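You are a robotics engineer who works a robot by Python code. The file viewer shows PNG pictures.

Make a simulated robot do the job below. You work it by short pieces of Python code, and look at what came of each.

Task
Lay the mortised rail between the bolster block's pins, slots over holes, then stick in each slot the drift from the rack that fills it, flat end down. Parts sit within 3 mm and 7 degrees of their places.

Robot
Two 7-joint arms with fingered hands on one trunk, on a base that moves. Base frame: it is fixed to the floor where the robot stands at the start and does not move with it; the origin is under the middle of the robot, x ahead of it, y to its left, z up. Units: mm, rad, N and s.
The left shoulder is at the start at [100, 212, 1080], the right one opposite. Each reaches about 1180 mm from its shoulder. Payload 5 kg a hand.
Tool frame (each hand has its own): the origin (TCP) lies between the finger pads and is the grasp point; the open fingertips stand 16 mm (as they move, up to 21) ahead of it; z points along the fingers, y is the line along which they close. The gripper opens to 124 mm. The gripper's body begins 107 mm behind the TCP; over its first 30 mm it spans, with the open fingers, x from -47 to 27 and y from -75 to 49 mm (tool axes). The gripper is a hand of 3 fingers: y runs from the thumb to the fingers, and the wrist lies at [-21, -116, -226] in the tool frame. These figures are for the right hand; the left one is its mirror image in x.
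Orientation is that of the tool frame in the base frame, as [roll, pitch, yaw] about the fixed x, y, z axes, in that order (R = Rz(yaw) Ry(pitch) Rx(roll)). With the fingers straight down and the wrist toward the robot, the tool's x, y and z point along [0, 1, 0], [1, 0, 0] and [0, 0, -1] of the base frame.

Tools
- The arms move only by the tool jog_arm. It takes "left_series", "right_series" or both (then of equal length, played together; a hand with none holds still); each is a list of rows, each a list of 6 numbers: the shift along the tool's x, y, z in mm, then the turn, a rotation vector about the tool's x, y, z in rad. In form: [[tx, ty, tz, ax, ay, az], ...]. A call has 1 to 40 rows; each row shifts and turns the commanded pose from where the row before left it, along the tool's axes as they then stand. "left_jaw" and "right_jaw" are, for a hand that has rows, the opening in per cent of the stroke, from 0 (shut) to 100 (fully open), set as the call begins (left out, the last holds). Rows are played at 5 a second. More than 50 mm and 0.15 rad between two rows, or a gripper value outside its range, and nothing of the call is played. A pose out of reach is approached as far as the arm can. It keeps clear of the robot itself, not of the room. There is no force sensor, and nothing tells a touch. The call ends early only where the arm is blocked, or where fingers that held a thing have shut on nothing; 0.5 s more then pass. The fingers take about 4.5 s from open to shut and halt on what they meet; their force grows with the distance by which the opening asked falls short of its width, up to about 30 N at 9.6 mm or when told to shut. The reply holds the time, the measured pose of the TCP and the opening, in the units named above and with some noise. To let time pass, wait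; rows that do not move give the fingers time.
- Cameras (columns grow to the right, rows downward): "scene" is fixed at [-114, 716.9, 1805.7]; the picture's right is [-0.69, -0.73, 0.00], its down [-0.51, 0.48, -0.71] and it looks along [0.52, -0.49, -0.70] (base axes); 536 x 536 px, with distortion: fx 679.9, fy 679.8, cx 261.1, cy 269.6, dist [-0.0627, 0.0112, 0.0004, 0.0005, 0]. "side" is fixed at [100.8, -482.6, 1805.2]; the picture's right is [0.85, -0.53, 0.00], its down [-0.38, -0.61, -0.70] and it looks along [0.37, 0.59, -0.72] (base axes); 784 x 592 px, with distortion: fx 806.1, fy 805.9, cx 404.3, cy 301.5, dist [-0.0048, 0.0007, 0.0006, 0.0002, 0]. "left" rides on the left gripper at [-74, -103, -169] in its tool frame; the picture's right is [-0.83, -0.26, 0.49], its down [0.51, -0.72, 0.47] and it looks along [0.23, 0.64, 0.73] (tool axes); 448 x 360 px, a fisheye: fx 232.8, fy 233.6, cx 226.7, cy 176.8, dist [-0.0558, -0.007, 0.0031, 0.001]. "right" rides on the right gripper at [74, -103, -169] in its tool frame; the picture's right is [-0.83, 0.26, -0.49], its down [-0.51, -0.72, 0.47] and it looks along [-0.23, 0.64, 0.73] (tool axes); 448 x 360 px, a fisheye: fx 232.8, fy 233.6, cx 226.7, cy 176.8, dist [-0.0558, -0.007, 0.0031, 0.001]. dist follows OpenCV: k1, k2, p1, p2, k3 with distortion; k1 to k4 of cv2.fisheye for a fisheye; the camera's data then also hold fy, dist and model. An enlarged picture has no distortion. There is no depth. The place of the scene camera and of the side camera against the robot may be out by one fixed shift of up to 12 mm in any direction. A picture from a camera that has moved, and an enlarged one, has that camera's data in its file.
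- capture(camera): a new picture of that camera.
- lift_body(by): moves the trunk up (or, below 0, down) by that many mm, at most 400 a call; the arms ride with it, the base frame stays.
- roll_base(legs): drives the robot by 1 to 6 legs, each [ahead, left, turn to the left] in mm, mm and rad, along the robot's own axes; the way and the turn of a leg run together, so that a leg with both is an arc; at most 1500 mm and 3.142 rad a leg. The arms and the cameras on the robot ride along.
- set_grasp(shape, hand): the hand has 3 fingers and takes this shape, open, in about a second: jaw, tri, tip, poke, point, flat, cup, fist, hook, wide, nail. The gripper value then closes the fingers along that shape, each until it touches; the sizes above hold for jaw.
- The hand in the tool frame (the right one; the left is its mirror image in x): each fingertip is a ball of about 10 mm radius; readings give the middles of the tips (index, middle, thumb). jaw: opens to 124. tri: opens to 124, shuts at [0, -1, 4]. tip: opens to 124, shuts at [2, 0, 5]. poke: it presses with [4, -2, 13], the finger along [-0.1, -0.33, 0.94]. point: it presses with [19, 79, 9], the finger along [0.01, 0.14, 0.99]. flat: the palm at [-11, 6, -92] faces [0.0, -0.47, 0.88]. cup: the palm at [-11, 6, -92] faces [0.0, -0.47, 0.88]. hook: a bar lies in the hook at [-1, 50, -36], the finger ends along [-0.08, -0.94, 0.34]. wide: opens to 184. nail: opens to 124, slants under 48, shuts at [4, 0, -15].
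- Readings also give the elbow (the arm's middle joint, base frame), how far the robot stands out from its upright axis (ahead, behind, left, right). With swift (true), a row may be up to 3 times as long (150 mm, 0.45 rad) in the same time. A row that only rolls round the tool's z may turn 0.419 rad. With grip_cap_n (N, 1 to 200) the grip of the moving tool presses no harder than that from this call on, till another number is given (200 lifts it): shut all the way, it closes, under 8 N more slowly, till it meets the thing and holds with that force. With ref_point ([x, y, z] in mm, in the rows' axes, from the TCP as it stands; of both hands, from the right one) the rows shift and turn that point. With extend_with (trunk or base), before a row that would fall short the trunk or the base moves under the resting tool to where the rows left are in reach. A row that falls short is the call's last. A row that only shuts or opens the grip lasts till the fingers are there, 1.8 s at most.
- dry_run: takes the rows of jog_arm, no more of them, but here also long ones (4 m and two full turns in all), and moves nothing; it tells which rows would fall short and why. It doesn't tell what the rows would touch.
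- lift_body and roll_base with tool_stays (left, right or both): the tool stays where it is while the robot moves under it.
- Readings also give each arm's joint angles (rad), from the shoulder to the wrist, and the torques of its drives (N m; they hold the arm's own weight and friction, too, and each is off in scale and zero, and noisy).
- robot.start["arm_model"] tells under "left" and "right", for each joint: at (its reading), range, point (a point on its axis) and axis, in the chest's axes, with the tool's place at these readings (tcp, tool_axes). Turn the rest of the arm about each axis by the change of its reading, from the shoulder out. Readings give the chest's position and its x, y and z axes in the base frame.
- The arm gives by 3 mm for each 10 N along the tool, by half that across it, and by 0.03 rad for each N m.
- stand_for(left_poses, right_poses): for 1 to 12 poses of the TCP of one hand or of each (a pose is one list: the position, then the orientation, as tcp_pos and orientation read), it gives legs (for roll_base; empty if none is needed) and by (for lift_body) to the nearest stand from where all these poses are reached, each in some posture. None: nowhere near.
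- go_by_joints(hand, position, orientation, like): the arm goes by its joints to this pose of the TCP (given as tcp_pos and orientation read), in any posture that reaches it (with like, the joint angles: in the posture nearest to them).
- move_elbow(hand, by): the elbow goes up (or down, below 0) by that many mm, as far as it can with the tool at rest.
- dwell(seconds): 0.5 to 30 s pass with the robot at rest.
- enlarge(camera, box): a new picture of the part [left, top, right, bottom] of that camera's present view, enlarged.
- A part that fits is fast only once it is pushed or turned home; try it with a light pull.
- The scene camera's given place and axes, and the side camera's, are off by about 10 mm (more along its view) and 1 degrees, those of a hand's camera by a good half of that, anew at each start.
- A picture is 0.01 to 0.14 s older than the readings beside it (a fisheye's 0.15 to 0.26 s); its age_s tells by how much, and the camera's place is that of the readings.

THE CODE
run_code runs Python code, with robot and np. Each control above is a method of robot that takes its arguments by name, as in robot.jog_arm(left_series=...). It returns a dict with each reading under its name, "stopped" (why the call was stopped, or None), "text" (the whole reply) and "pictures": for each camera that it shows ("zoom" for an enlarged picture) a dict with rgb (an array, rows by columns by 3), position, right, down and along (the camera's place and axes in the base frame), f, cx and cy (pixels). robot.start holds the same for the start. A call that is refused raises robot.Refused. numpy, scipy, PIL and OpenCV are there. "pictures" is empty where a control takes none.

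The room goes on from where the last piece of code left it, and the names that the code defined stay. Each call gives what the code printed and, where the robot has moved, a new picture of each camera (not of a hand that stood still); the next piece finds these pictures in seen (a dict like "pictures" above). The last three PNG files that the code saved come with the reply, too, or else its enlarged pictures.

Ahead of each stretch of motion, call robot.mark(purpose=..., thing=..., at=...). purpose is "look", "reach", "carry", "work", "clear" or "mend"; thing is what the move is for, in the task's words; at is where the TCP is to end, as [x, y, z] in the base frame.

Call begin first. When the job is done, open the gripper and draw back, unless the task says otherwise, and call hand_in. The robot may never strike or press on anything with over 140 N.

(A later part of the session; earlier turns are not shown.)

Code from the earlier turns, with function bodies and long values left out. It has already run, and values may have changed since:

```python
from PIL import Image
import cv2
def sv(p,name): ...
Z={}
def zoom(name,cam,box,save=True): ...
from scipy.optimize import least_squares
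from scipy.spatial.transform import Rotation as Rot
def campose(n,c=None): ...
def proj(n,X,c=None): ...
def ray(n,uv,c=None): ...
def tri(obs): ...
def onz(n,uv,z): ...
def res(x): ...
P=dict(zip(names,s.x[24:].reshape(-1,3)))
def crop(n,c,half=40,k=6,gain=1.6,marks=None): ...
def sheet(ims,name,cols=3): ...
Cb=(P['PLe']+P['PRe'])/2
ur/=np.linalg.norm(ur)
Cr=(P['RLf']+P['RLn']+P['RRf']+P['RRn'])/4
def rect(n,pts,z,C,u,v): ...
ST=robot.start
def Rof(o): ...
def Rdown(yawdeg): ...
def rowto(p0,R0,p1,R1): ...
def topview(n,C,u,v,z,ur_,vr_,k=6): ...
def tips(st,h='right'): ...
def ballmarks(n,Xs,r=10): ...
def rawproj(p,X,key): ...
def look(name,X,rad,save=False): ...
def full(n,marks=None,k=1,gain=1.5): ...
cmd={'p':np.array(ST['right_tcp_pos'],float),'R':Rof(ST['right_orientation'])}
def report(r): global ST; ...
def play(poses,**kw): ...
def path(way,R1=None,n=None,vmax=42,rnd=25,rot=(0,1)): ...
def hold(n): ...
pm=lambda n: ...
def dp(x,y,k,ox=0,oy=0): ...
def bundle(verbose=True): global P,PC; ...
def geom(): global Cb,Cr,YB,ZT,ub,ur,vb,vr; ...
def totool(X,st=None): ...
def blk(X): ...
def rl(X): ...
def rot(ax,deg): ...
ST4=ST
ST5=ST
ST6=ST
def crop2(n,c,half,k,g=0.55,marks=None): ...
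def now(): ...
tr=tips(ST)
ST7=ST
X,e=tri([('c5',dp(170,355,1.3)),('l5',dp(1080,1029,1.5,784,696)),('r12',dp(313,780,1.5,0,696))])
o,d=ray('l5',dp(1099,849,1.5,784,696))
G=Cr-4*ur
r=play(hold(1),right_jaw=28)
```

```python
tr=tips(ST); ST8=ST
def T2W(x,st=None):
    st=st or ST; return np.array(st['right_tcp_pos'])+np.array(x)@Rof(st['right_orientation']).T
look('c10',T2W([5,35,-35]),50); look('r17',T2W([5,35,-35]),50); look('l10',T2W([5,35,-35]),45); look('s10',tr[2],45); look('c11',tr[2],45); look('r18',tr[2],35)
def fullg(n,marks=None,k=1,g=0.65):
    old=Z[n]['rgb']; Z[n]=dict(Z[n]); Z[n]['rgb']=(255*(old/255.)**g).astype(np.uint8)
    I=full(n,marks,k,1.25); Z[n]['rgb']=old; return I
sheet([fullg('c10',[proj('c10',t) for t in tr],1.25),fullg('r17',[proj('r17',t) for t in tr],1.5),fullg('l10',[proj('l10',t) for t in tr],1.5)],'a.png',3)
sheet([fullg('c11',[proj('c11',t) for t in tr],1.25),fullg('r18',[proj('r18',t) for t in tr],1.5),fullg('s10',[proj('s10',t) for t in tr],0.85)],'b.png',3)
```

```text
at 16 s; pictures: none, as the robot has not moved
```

View /workdir/runs/start0/a.png

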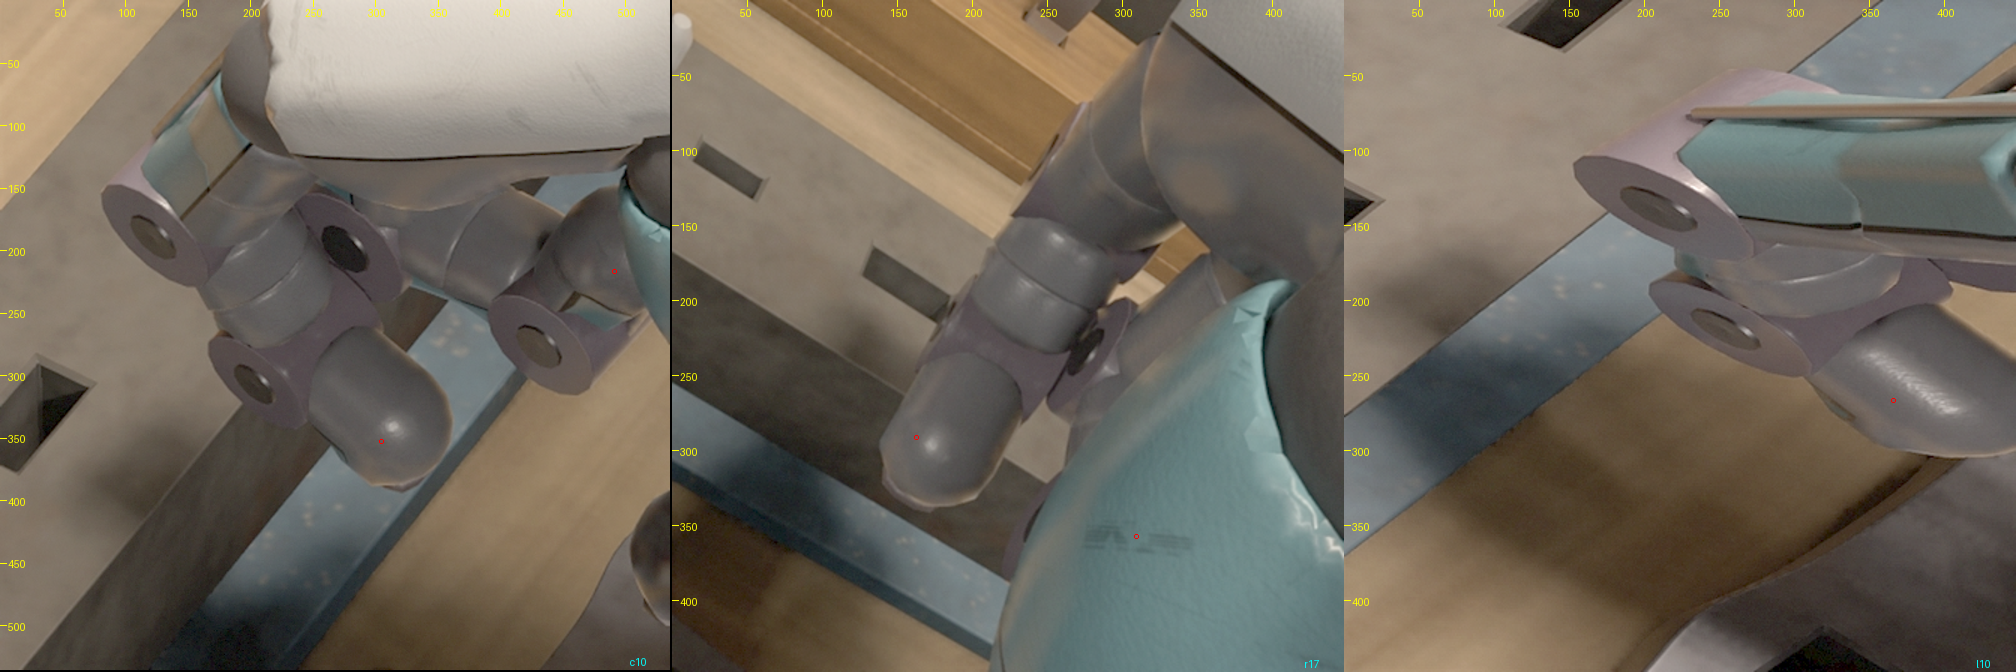

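View /workdir/runs/start0/b.png

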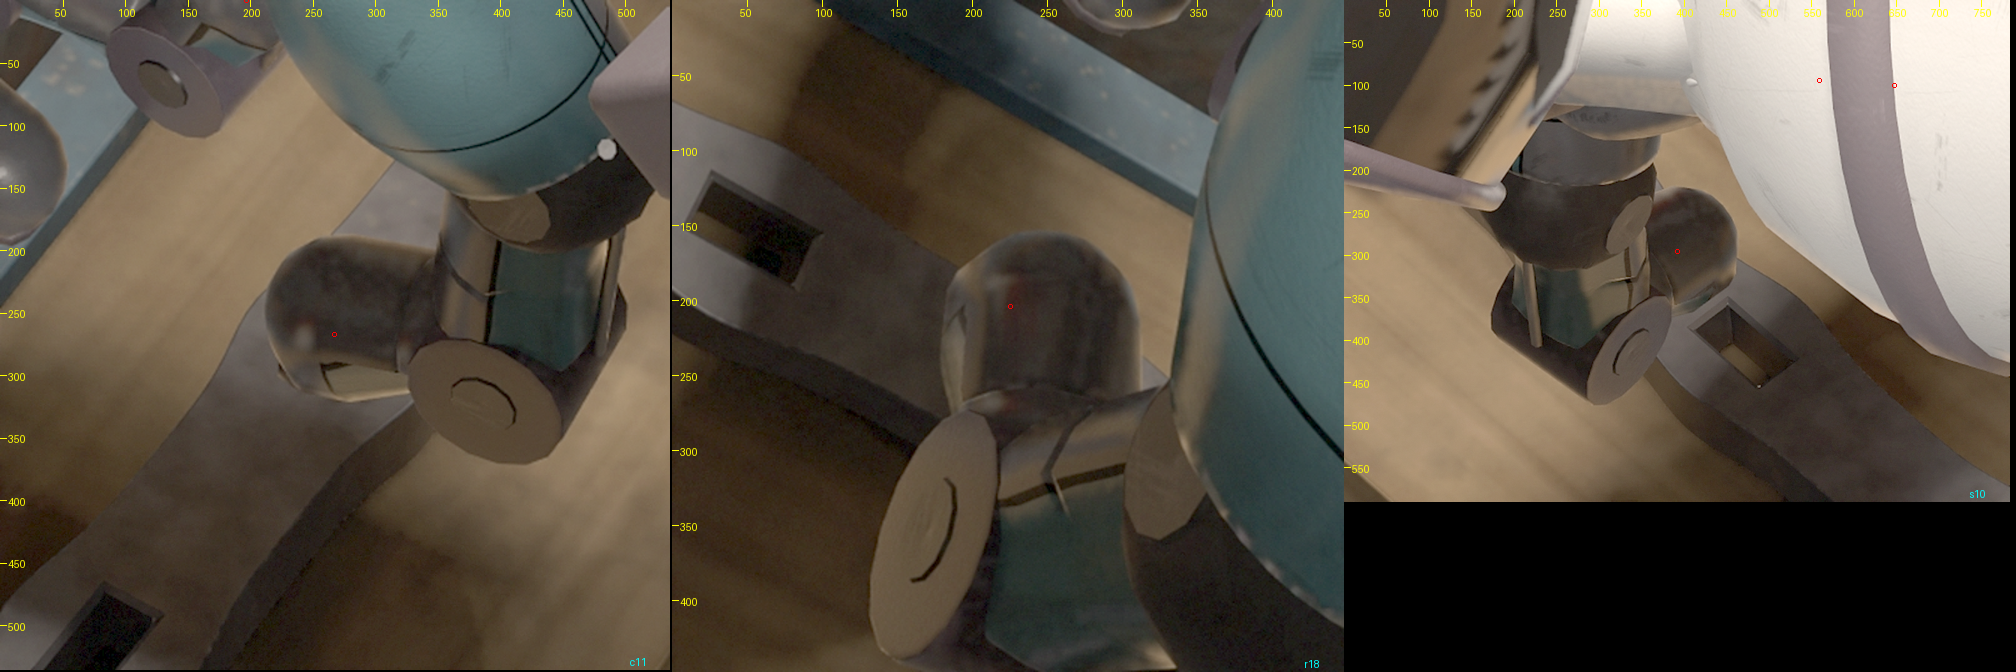

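```python
for k,o in {'idxPIP':[('c10',dp(152,238,1.25)),('l10',dp(1659,209,1.5,1344))],'idxDIP':[('c10',dp(253,384,1.25)),('l10',dp(1724,329,1.5,1344))],'midPIP':[('c10',dp(345,249,1.25)),('r17',dp(1084,352,1.5,672))],
 'thIP':[('c11',dp(483,403,1.25)),('r18',dp(932,531,1.5,672))],'thIP2':[('c11',dp(483,403,1.25)),('s10',dp(1632,352,.85,1344))],
 'idxball':[('c10',dp(389,428,1.25)),('r17',dp(940,445,1.5,672)),('l10',dp(1945,395,1.5,1344))],'thball':[('c11',dp(335,315,1.25)),('r18',dp(1040,325,1.5,672)),('s10',dp(1682,243,.85,1344))]}.items():
    X,e=tri(o); print(k,totool(X),np.round(e,1))
print('block near edge from rail centre',rl(P['BLn']),rl(P['hLn']))
```

```text
idxPIP [ 14.43  61.53 -50.56] [0.2 0.2]
idxDIP [ 11.82  45.47 -23.99] [0.2 0.2]
midPIP [-10.51  42.83 -35.66] [0.5 0.5]
thIP [  6.49 -53.58 -21.77] [1.2 1.2]
thIP2 [ -3.1  -46.24  -9.26] [1.5 1.5]
idxball [  2.04  25.62 -17.22] [1.6 1.  0.7]
thball [  1.52 -27.85 -19.96] [1.2 1.8 0.8]
block near edge from rail centre [ 95.04  65.01 846.61] [109.18  56.86 812.65]
at 16 s; pictures: none, as the robot has not moved
```

```python
print({k:p['age_s'] for k,p in ST6['pictures'].items()}, ST6['text'][:200])
ims=[]
for st in (ST5,ST6,ST7):
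    for k,box in (('right',(100,140,300,300)),('scene',(235,300,335,405)),('side',(330,390,430,470))):
        if k in st['pictures']:
            im=Image.fromarray((255*(st['pictures'][k]['rgb']/255.)**0.6).astype(np.uint8)).crop(box); ims.append(im.resize((500,int(500*im.height/im.width)),Image.BICUBIC))
if ims: sheet(ims,'slip.png',3)
```

```text
{} time: 10.6
left_tcp_pos: [520.4, 457.1, 1060.4]
left_orientation: [-3.141, 0.001, 1.571]
left_finger_gap: 123.3
left_shape: jaw
left_fingertips: [[-9.4, 70.8, 3.6], [16.2, 70.7, 4.6], [0.2, -72.0, 1.3
at 16 s; pictures: none, as the robot has not moved
```

```python
look('c12',Cr+65*ur,50); look('s12',Cr-75*ur,45); look('r19',Cr+60*ur,55); look('l12',Cr+65*ur,45)
sheet([fullg('c12',pm('c12'),1.25,.9),fullg('s12',pm('s12'),1,.7),fullg('r19',pm('r19'),1.5,.9),fullg('l12',pm('l12'),1.5,1.1)],'m1.png',2)
```

```text
at 16 s; pictures: m1.png
```

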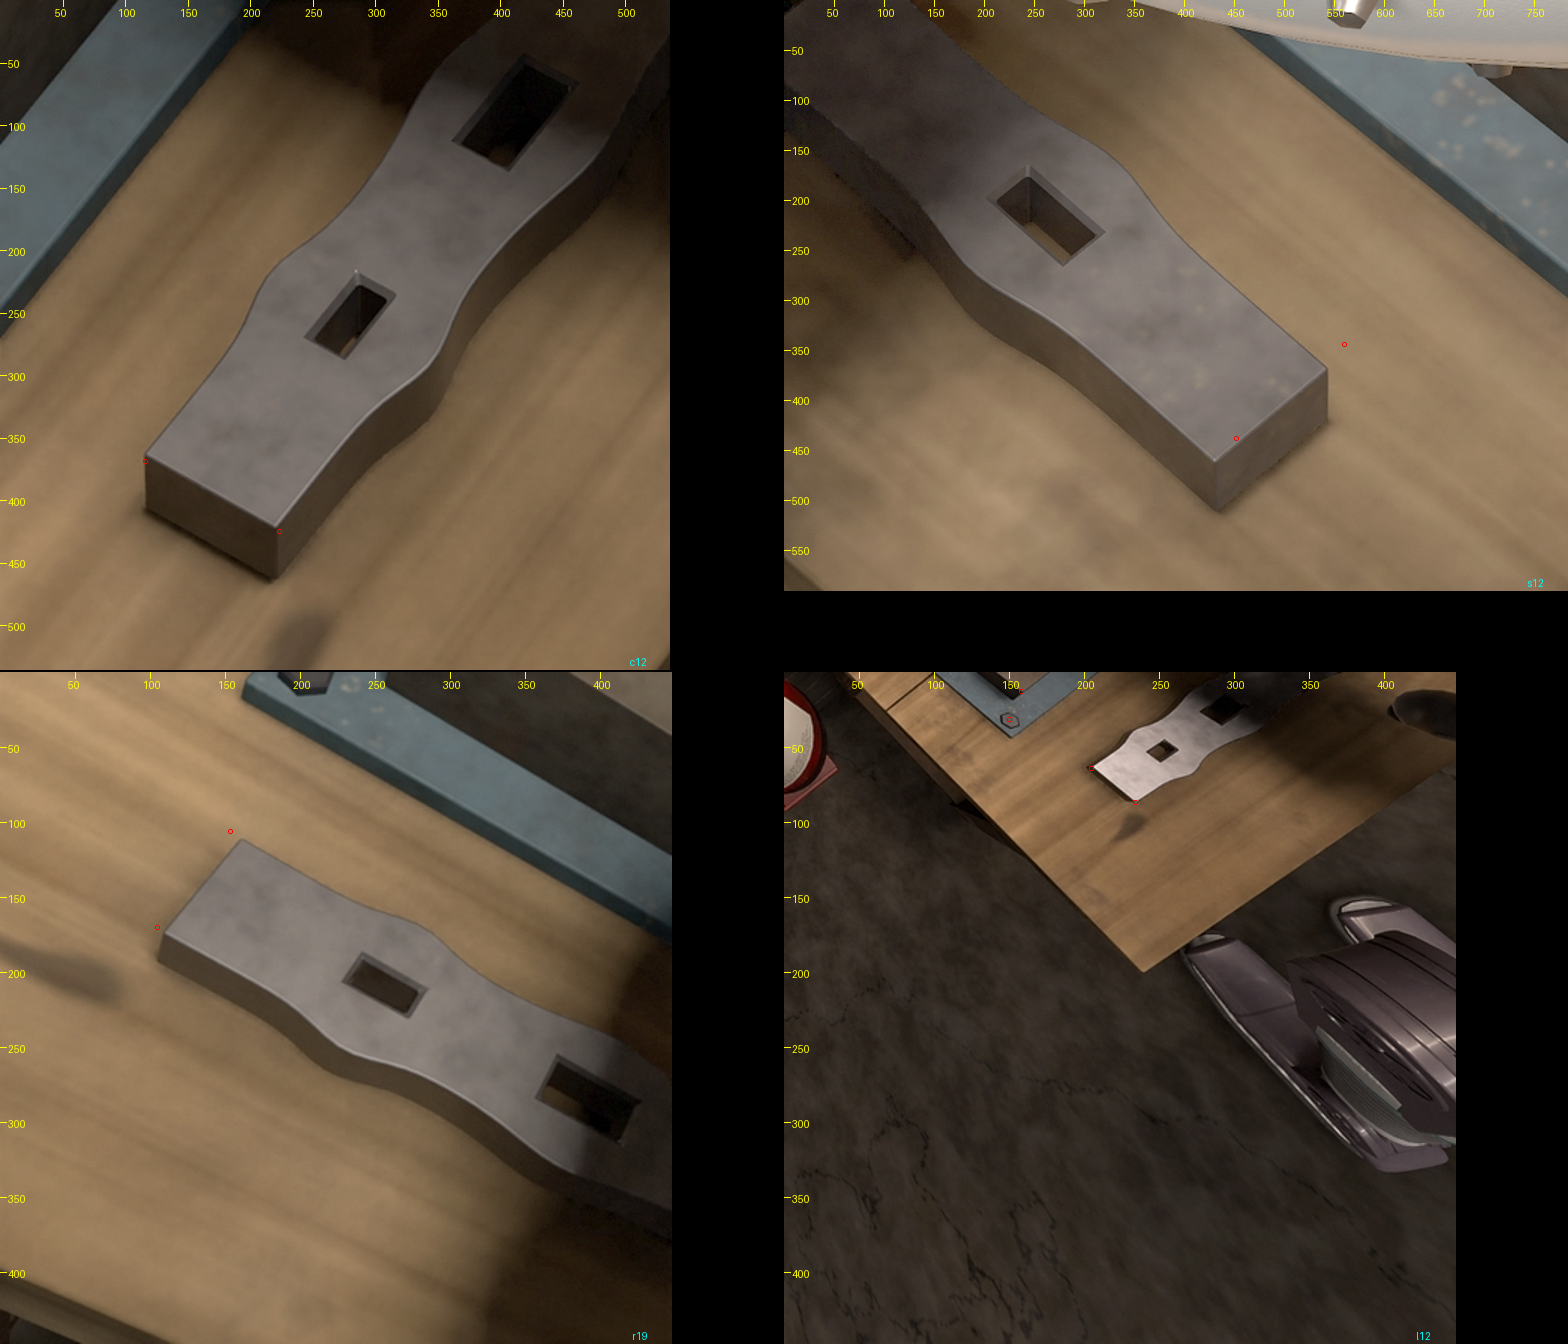

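```python
zc=815.3
A=[onz('c12',dp(145,456,1.25),zc),onz('c12',dp(277,528,1.25),zc)];B=[onz('s12',(1328-784,368),zc),onz('s12',(1215-784,461.5),zc)]
Cr=(sum(A)+sum(B))/4; ur=(sum(A)-sum(B))/2; print(np.linalg.norm(ur)); ur/=np.linalg.norm(ur); vr=np.array([ur[1],-ur[0],0]); YR=np.degrees(np.arctan2(vr[1],vr[0])); print(Cr,YR)
G=Cr+1.6*ur+0.5*vr
off=np.array([0.7,-0.9,0])
tgt=np.array([G[0],G[1],817.0])+off
robot.mark(purpose='mend',thing='mortised rail',at=[float(a) for a in tgt])
r=robot.set_grasp(shape='jaw',hand='right'); report(r)
R1=rot(ur,-2.5)@Rdown(YR-2.5)
r=play(path([[tgt[0],tgt[1],868]],R1,n=8),right_jaw=28)
```

```text
198.89887536794356
[404.23 165.41 815.3 ] 12.13639890518134
t 17.4 stopped None pos [406.3, 162.1, 868.3] cmd [407.16 161.52 870.  ] ori [-3.14, 0.001, 1.811] dR [-0.08  0.08  0.01]
 gap 115.8 [[6.7, 70.0, 3.6], [-15.2, 66.6, 5.5], [0.3, -71.5, 2.4]] tq [32.2, 3.47, 15.96, -2.28, -1.18, -0.84, 0.25]
 q [2.417, 0.108, -1.642, 2.449, 1.11, -1.71, 2.098] elbow [569.5, -228.2, 1177.5] chest [84.8, -0.2, 1090.7] L [520.6, 457.1, 1060.2] [-0.8, 2.2, 0.001]
t 19.6 stopped None pos [404.4, 166.5, 868.3] cmd [405.08 166.18 868.  ] ori [3.101, 0.001, 1.742] dR [-0.19  0.14  0.17]
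 gap 36.8 [[9.2, 26.2, 5.4], [-16.6, 26.3, 4.2], [0.5, -29.2, 3.4]] tq [30.59, 4.74, 15.38, -2.67, -1.07, -0.95, 0.16]
 q [2.489, 0.049, -1.686, 2.442, 1.129, -1.716, 2.229] elbow [564.0, -199.2, 1206.1] chest [84.3, -0.9, 1089.8] L [520.7, 457.1, 1060.4] [-0.8, 2.2, 0.001]
at 20 s; pictures: scene, right, side
```

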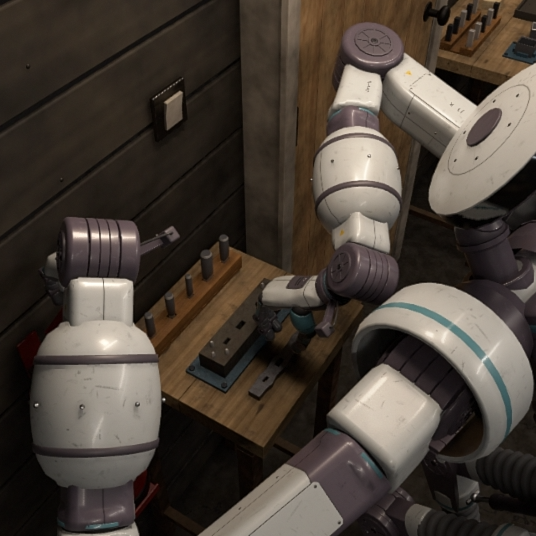

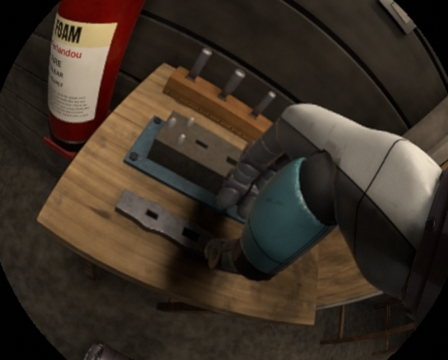

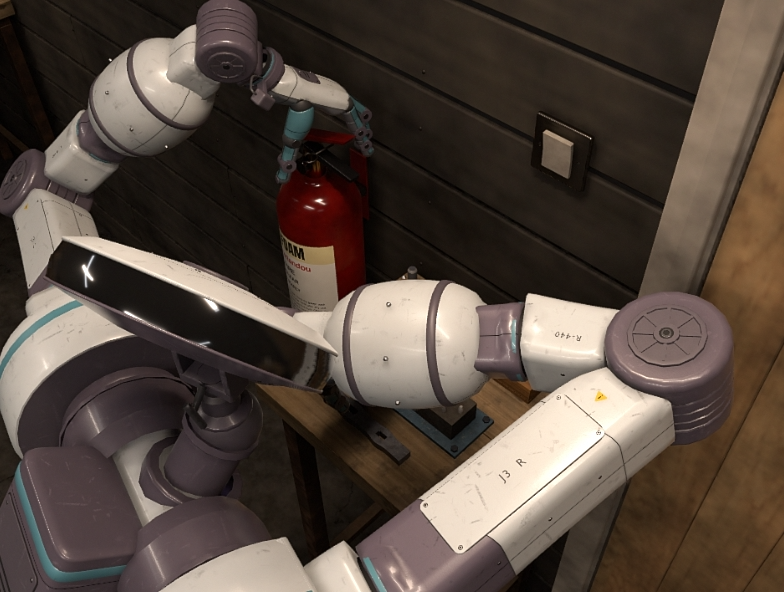

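```python
r=play(path([[tgt[0],tgt[1],816.5]],n=6)+[(np.array([tgt[0],tgt[1],816.5]),cmd['R'])])
print([rl(t) for t in tips(ST)])
tr=tips(ST); ST9=ST
look('c13',G+[10,0,10],55); look('r20',tr.mean(0),50); look('l13',G+[20,0,10],50)
sheet([fullg('c13',None,1.25),fullg('r20',None,1.5),fullg('l13',None,1.5,.8)],'m2.png',2)
```

```text
t 21.4 stopped None pos [404.9, 167.9, 817.9] cmd [405.08 166.18 816.5 ] ori [3.097, -0.001, 1.743] dR [-0.04 -0.07  0.23]
 gap 36.0 [[8.7, 27.2, 5.0], [-16.1, 26.6, 5.0], [0.0, -27.9, 3.1]] tq [30.62, 4.25, 14.71, -1.32, -0.85, -0.79, 0.19]
 q [2.431, 0.016, -1.805, 2.44, 1.009, -1.7, 2.285] elbow [569.1, -184.4, 1175.4] chest [84.1, -1.1, 1089.7] L [520.5, 457.0, 1060.5] [-0.8, 2.2, 0.001]
[array([  9.91,  28.9 , 814.13]), array([-14.85,  27.32, 814.07]), array([  3.4 , -26.53, 813.56])]
at 21 s; pictures: scene, right, side, m2.png
```

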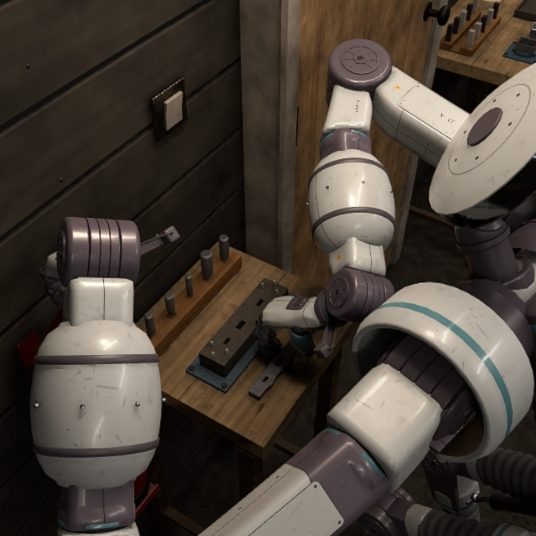

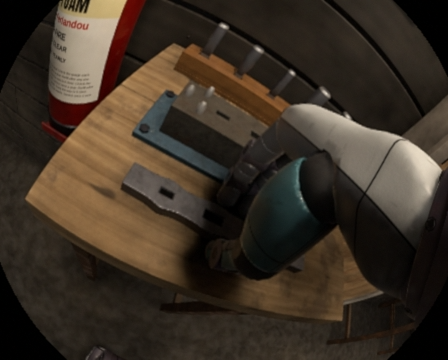

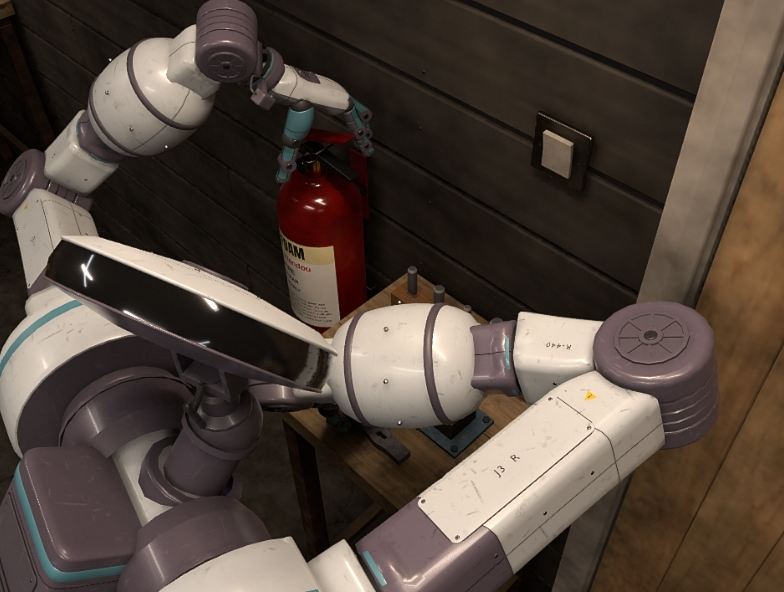

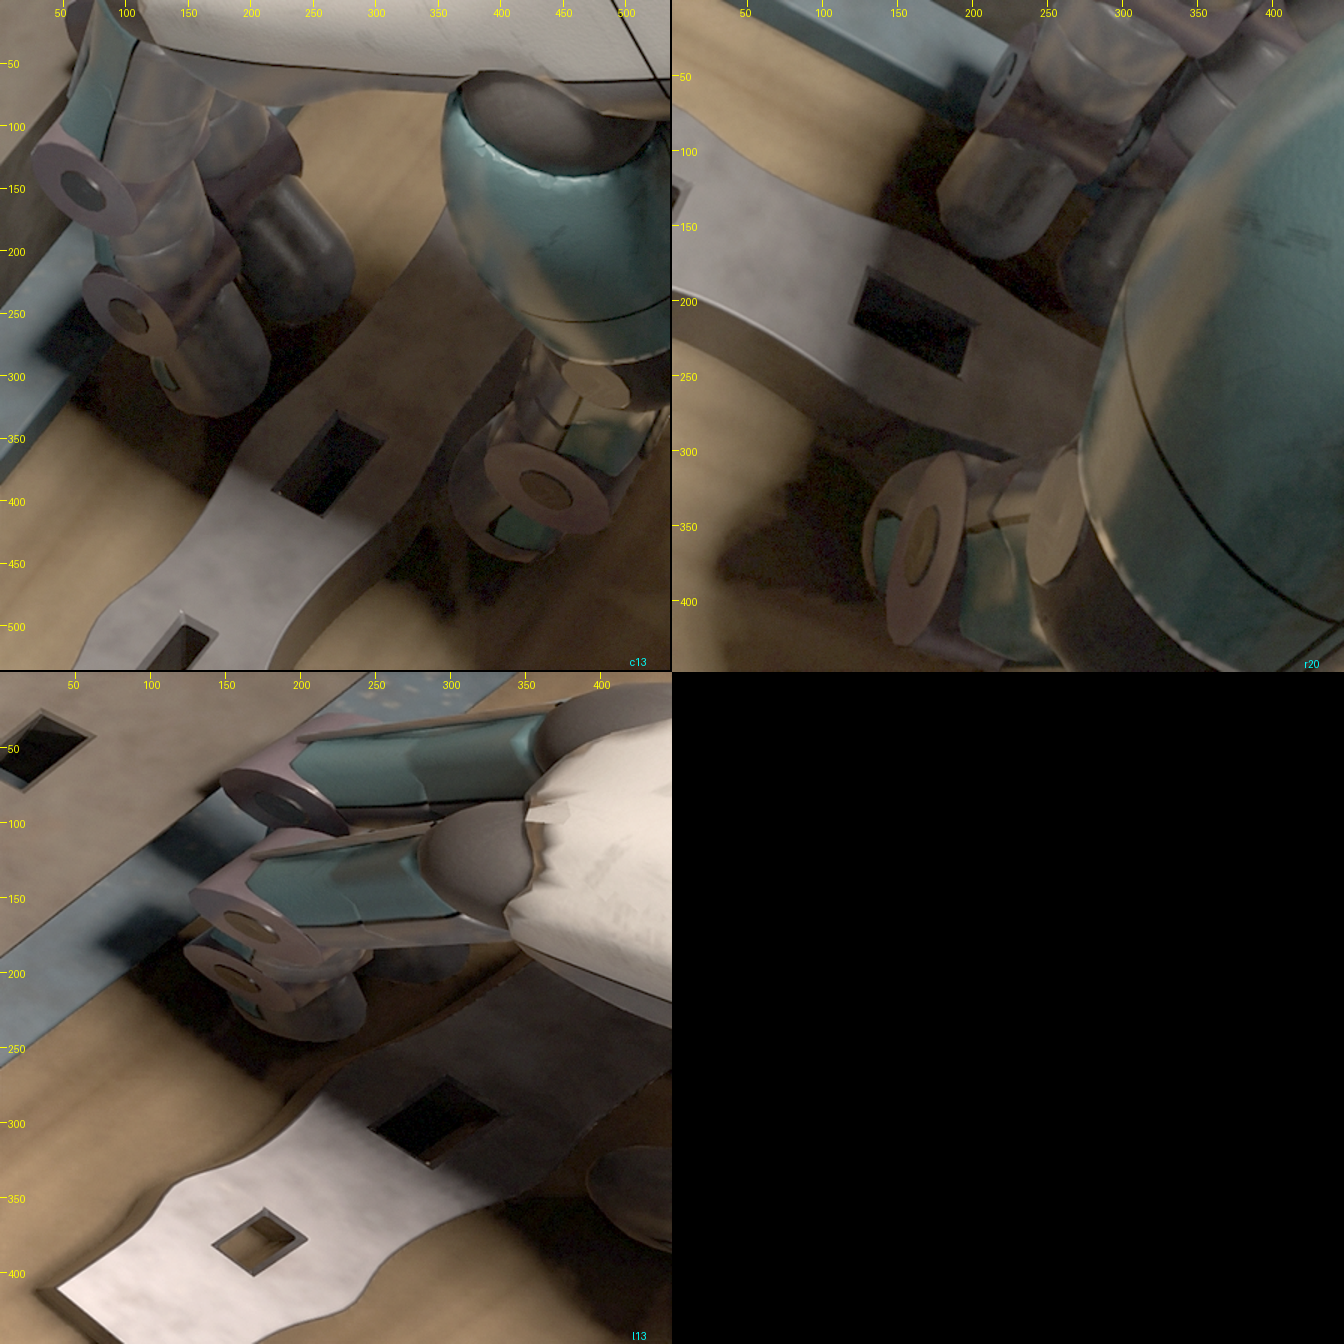

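```python
r=play([(cmd['p']+[0,0,-0.7],cmd['R'])]+[(cmd['p']+[0,0,-1.4],cmd['R'])]*4,right_jaw=0,grip_cap_n=16)
print([rl(t) for t in tips(ST)])
tr=tips(ST); ST10=ST
look('c14',G+[10,0,10],55); look('r21',Cr+45*ur,70)
sheet([fullg('c14',None,1.25),fullg('r21',None,1.5)],'m3.png',2)
```

```text
t 23.4 stopped None pos [404.0, 167.6, 817.3] cmd [405.08 166.18 815.1 ] ori [3.097, -0.002, 1.743] dR [ 0.02 -0.06  0.23]
 gap 23.2 [[7.7, 20.0, 5.3], [-15.3, 19.5, 4.0], [0.2, -22.1, 3.5]] tq [29.97, 4.02, 14.41, -1.11, -0.73, -0.82, 0.16]
 q [2.429, 0.016, -1.806, 2.44, 1.005, -1.7, 2.285] elbow [570.2, -186.2, 1175.8] chest [84.2, -1.1, 1089.6] L [520.5, 457.0, 1060.3] [-0.8, 2.2, 0.001]
[array([  9.09,  20.74, 812.91]), array([-13.87,  19.27, 814.14]), array([  3.27, -21.66, 812.82])]
at 23 s; pictures: scene, right, side, m3.png
```

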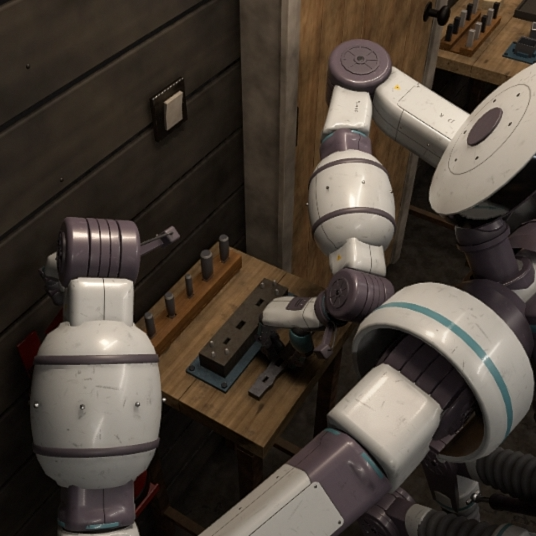

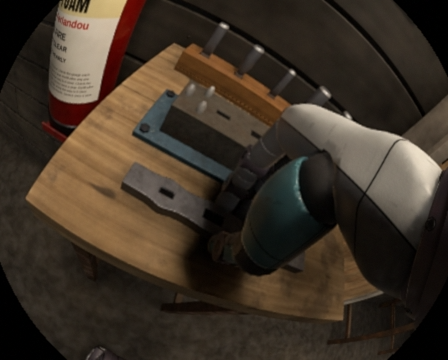

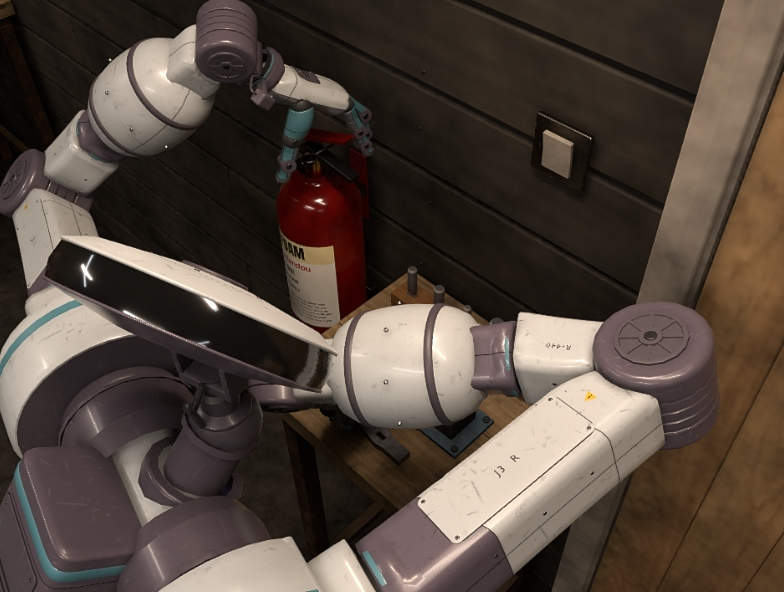

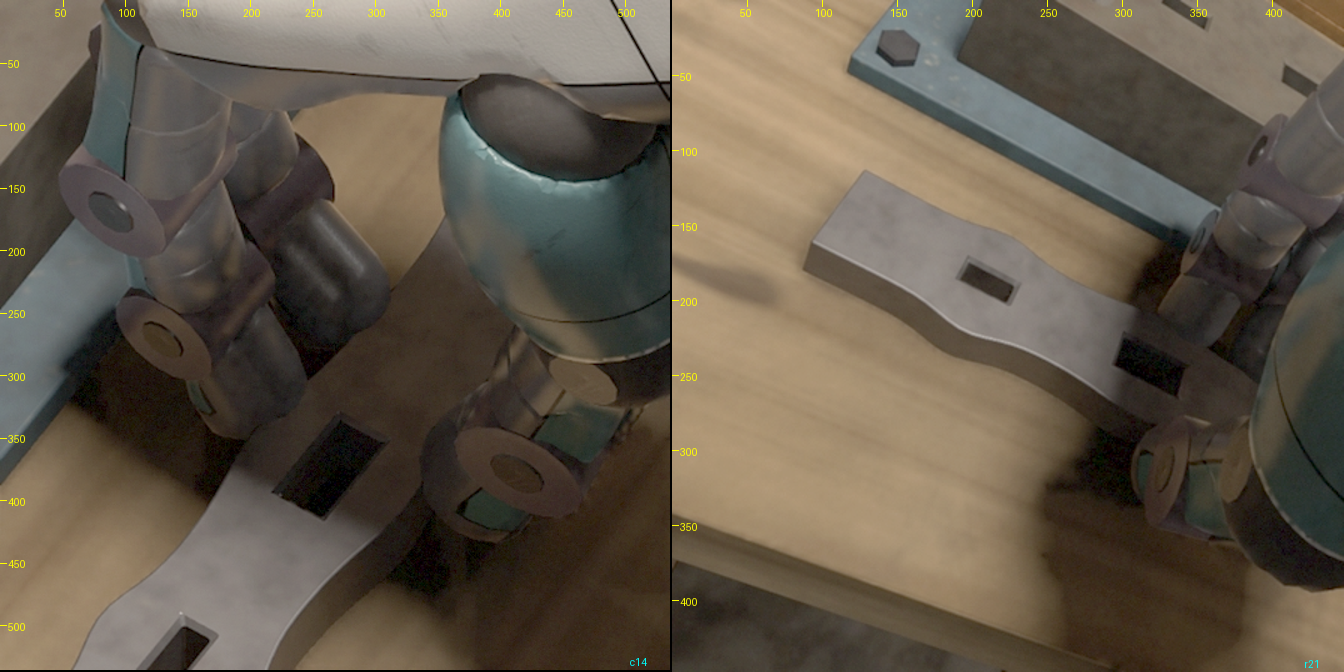

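```python
dest=np.array(ST['right_tcp_pos'])+(Cb-Cr)*[1,1,0]+[0,0,44.8]
robot.mark(purpose='carry',thing='mortised rail',at=[float(a) for a in dest])
r=play(path([cmd['p']+[0,0,14]],n=5))
ST11=ST
look('c15',Cr+45*ur+[0,0,10],70); look('r22',Cr+45*ur+[0,0,12],70); look('s15',Cr-75*ur+[0,0,10],45)
sheet([fullg('c15',None,1.25),fullg('r22',None,1.5),fullg('s15',None,1)],'m4.png',2)
```

```text
t 24.8 stopped None pos [405.9, 167.9, 829.6] cmd [405.08 166.18 829.1 ] ori [3.094, -0.002, 1.741] dR [ 0.04 -0.23  0.11]
 gap 21.0 [[7.7, 20.0, 5.3], [-15.4, 17.2, 3.8], [0.7, -20.4, 3.4]] tq [32.72, 4.55, 17.86, -1.74, -1.67, -1.31, 0.34]
 q [2.442, 0.026, -1.777, 2.443, 1.033, -1.709, 2.271] elbow [566.4, -188.8, 1179.2] chest [84.5, -1.0, 1089.6] L [520.7, 457.2, 1060.2] [-0.8, 2.2, 0.001]
at 25 s; pictures: scene, right, side, m4.png
```

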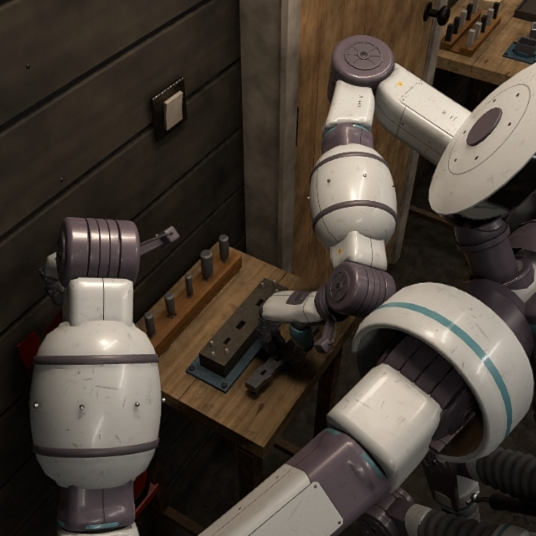

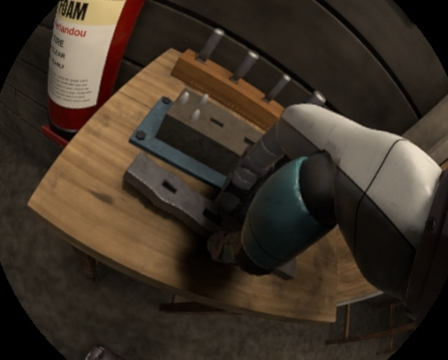

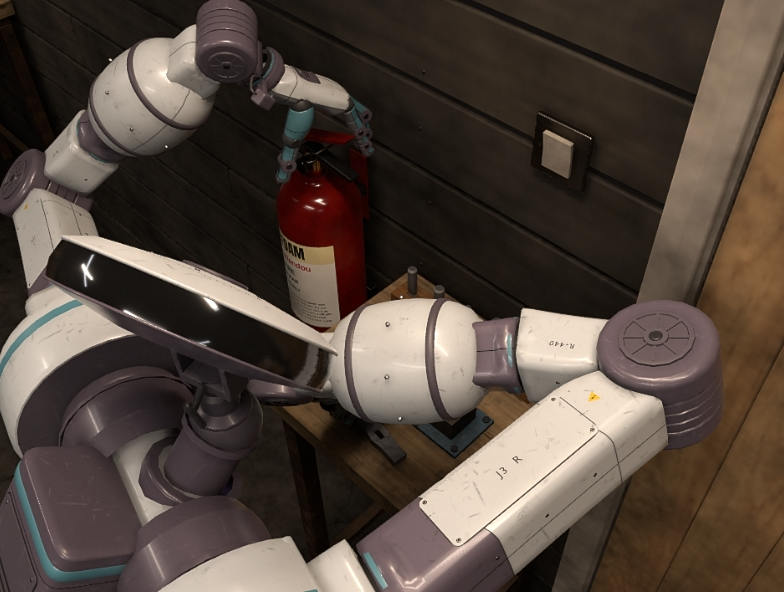

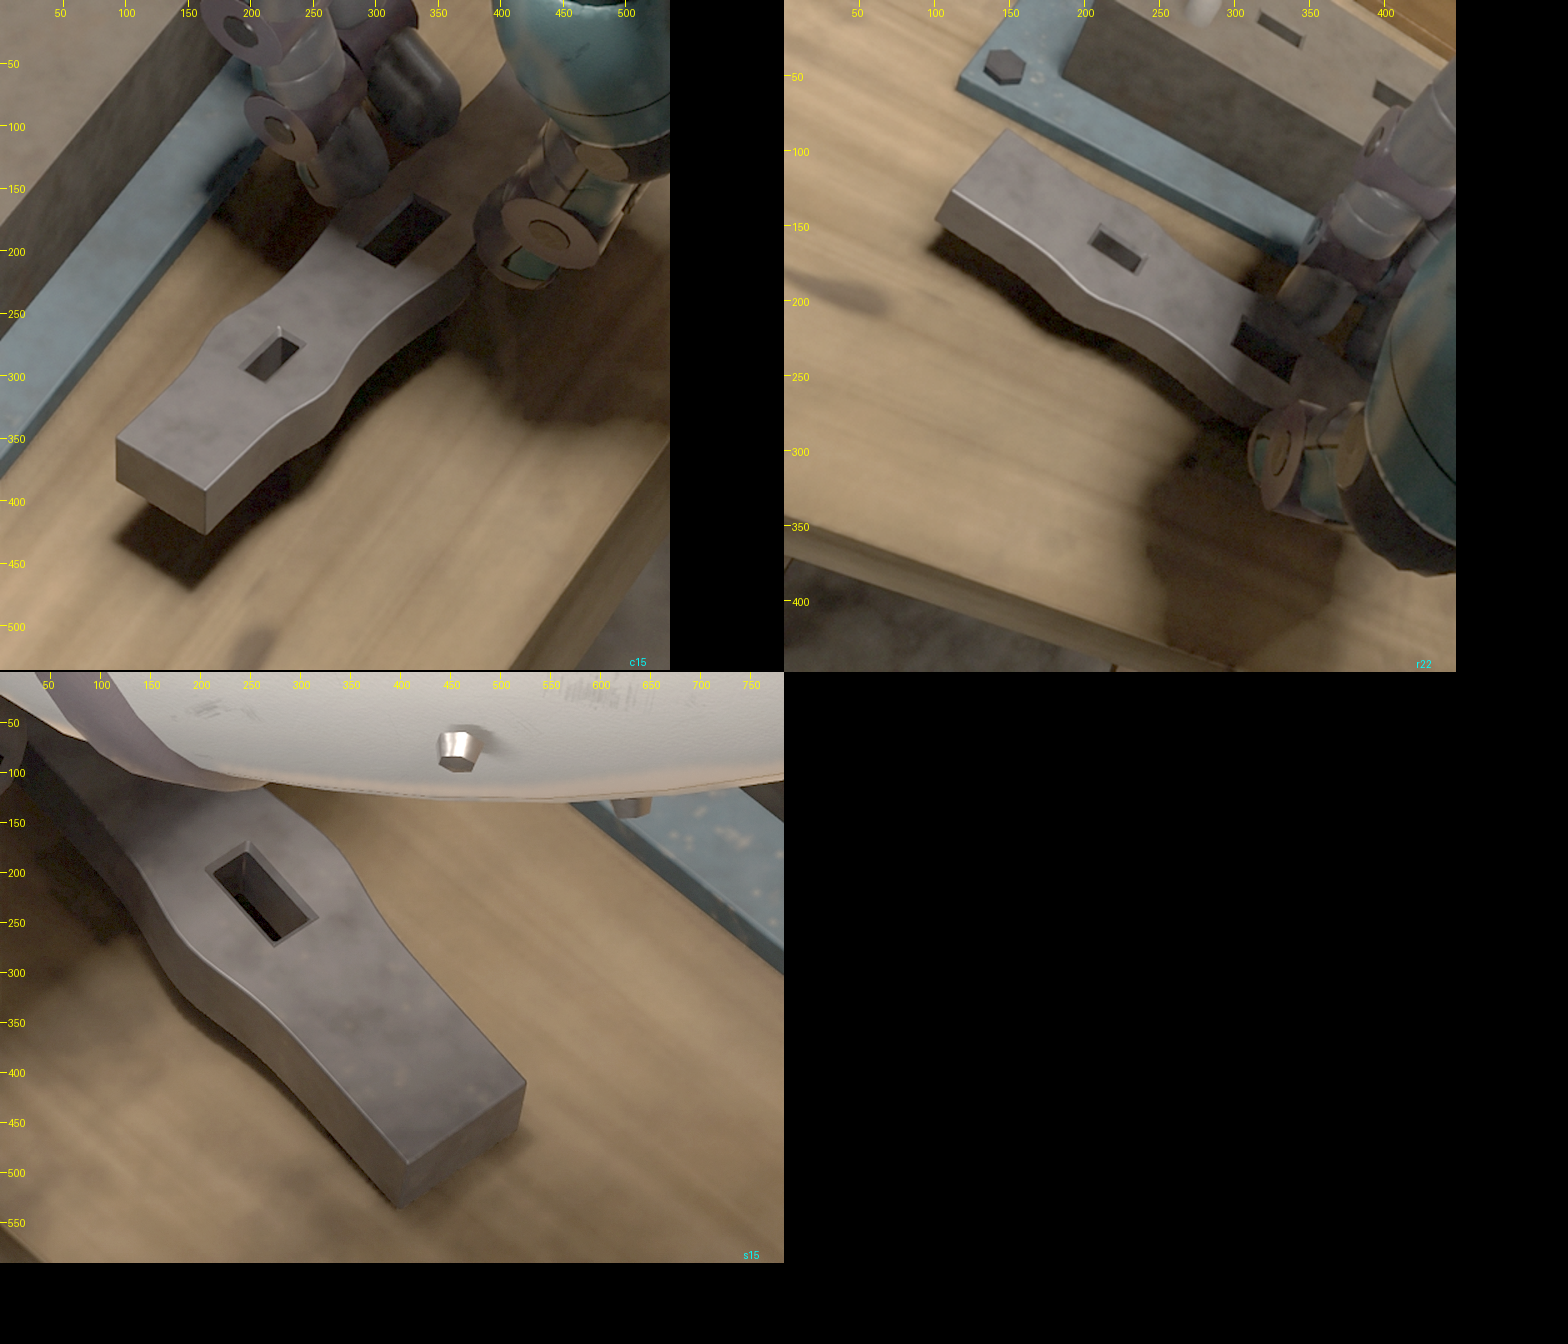

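```python
# rail model: x=v, y=u, z up; origin top centre
HL,HW,TH=99.3,11.55,13.0
RM={'Lf':(HW,HL,0),'Ln':(-HW,HL,0),'Rf':(HW,-HL,0),'Rn':(-HW,-HL,0),'Lfb':(HW,HL,-TH),'Lnb':(-HW,HL,-TH),'Rfb':(HW,-HL,-TH),'Rnb':(-HW,-HL,-TH)}
SL={1:(61.9,14.6,7.6),2:(16.0,20.7,10.5),3:(-49.9,17.6,8.9)}
for i,(u,L,W) in SL.items():
    for a,su in (('L',1),('R',-1)):
        for b,sv_ in (('f',1),('n',-1)): RM[f'{i}{a}{b}']=(sv_*W/2,u+su*L/2,0.3)
def fitrail(obs,C0):
    def res(x):
        R=Rot.from_rotvec(x[3:]).as_matrix()
        return np.concatenate([proj(n,x[:3]+R@np.array(RM[k]))-uv for n,k,uv in obs])
    s=least_squares(res,np.r_[C0,0,0,0.24],x_scale='jac'); R=Rot.from_rotvec(s.x[3:]).as_matrix()
    print('rail C',s.x[:3],'yaw,pitch(left up),roll',Rot.from_matrix(R).as_euler('ZXY',degrees=True),'rms',np.sqrt(np.mean(s.fun**2)).round(2),'max',np.abs(s.fun).max().round(1))
    return s.x[:3],R
C1,Rr1=fitrail([('c15','Lf',dp(116,437,1.25)),('c15','Ln',dp(206,490,1.25)),('c15','Lnb',dp(206,535,1.25)),('c15','Lfb',dp(116,481,1.25)),('c15','2Lf',dp(356,246,1.25)),('c15','2Rn',dp(451,214,1.25)),('c15','2Ln',dp(395,268,1.25)),
('s15','Rf',(527,1081-672)),('s15','Rn',(408,1163-672)),('s15','Rnb',(400,1210-672)),('s15','3Lf',(249,840-672)),('s15','3Rn',(274,947-672)),('s15','3Ln',(204,869-672)),('s15','3Rf',(320,917-672))],Cr)
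for k in ['Lfb','Lnb','Rfb','Rnb']: print(k,C1+Rr1@RM[k])
print([(Rr1.T@(t-C1)) for t in tips(ST)])
print([proj('r22',C1+Rr1@RM[k]) for k in ['Lf','Ln']],dp(1006,128,1.5,784),dp(951,191,1.5,784))
```

```text
rail C [404.52 165.36 826.24] yaw,pitch(left up),roll [7.9  5.36 3.49] rms 1.09 max 3.1
Lfb [401.39 266.03 821.9 ]
Lnb [378.57 262.73 823.3 ]
Rfb [428.56  70.18 803.34]
Rnb [405.74  66.88 804.74]
[array([21.77, 10.55, -0.64]), array([ 19.44, -12.41,   2.71]), array([-18.4 ,   2.28,  -2.35])]
[array([149.74,  86.12]), array([113.57, 126.57])] (147.83333333333334, 85.16666666666667) (111.16666666666667, 127.16666666666667)
at 25 s; pictures: none, as the robot has not moved
```

```python
zoom('r23','right',[115,145,235,265],False); look('c16',C1+[0,0,0],42); look('s16',C1-90*ur,30); look('l16',C1+20*ur+15*vr,35)
r=robot.dwell(seconds=1.0); report(r)
zoom('r24','right',[115,145,235,265],False); look('c17',C1+[0,0,0],42)
def shift(a,b,c,h=25):
    A=cv2.cvtColor(Z[a]['rgb'],cv2.COLOR_RGB2GRAY).astype(np.float32);B=cv2.cvtColor(Z[b]['rgb'],cv2.COLOR_RGB2GRAY).astype(np.float32)
    x,y=int(c[0]),int(c[1]); T=A[max(0,y-h):y+h,max(0,x-h):x+h]; M=cv2.matchTemplate(B,T,cv2.TM_CCOEFF_NORMED); _,v,_,l=cv2.minMaxLoc(M)
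    def sub(m0,m1,m2): return 0.5*(m0-m2)/(m0-2*m1+m2)
    dx=sub(*M[l[1],l[0]-1:l[0]+2]) if 0<l[0]<M.shape[1]-1 else 0; dy=sub(*M[l[1]-1:l[1]+2,l[0]]) if 0<l[1]<M.shape[0]-1 else 0
    return np.array([l[0]+dx-max(0,x-h),l[1]+dy-max(0,y-h)]),v
for k in ['Ln','1Lf','2Lf']: print(k,shift('r23','r24',proj('r23',C1+Rr1@RM[k])))
sheet([fullg('c16',None,1.4,.55),fullg('s16',None,1),fullg('r24',None,1.6),fullg('l16',None,1.6)],'m5.png',2)
```

```text
t 25.8 stopped None pos [405.8, 168.2, 830.1] cmd [405.08 166.18 829.1 ] ori [3.094, -0.002, 1.741] dR [ 0.04 -0.23  0.11]
 gap 0.0 [[9.1, 8.5, 5.4], [-14.7, 9.7, 5.5], [0.3, -10.7, 4.3]] tq [31.13, 3.85, 15.6, -1.08, -0.97, -0.97, 0.24]
 q [2.442, 0.026, -1.775, 2.443, 1.033, -1.709, 2.269] elbow [566.4, -188.8, 1179.2] chest [84.3, -1.0, 1089.6] L [520.6, 457.1, 1060.2] [-0.8, 2.2, 0.001]
Ln (array([105.94,  76.31], dtype=float32), 0.8389018774032593)
1Lf (array([-37.74,  41.91], dtype=float32), 0.9496629238128662)
2Lf (array([-64.38, 121.81], dtype=float32), 0.9578143954277039)
at 26 s; pictures: scene, right, side, m5.png
```

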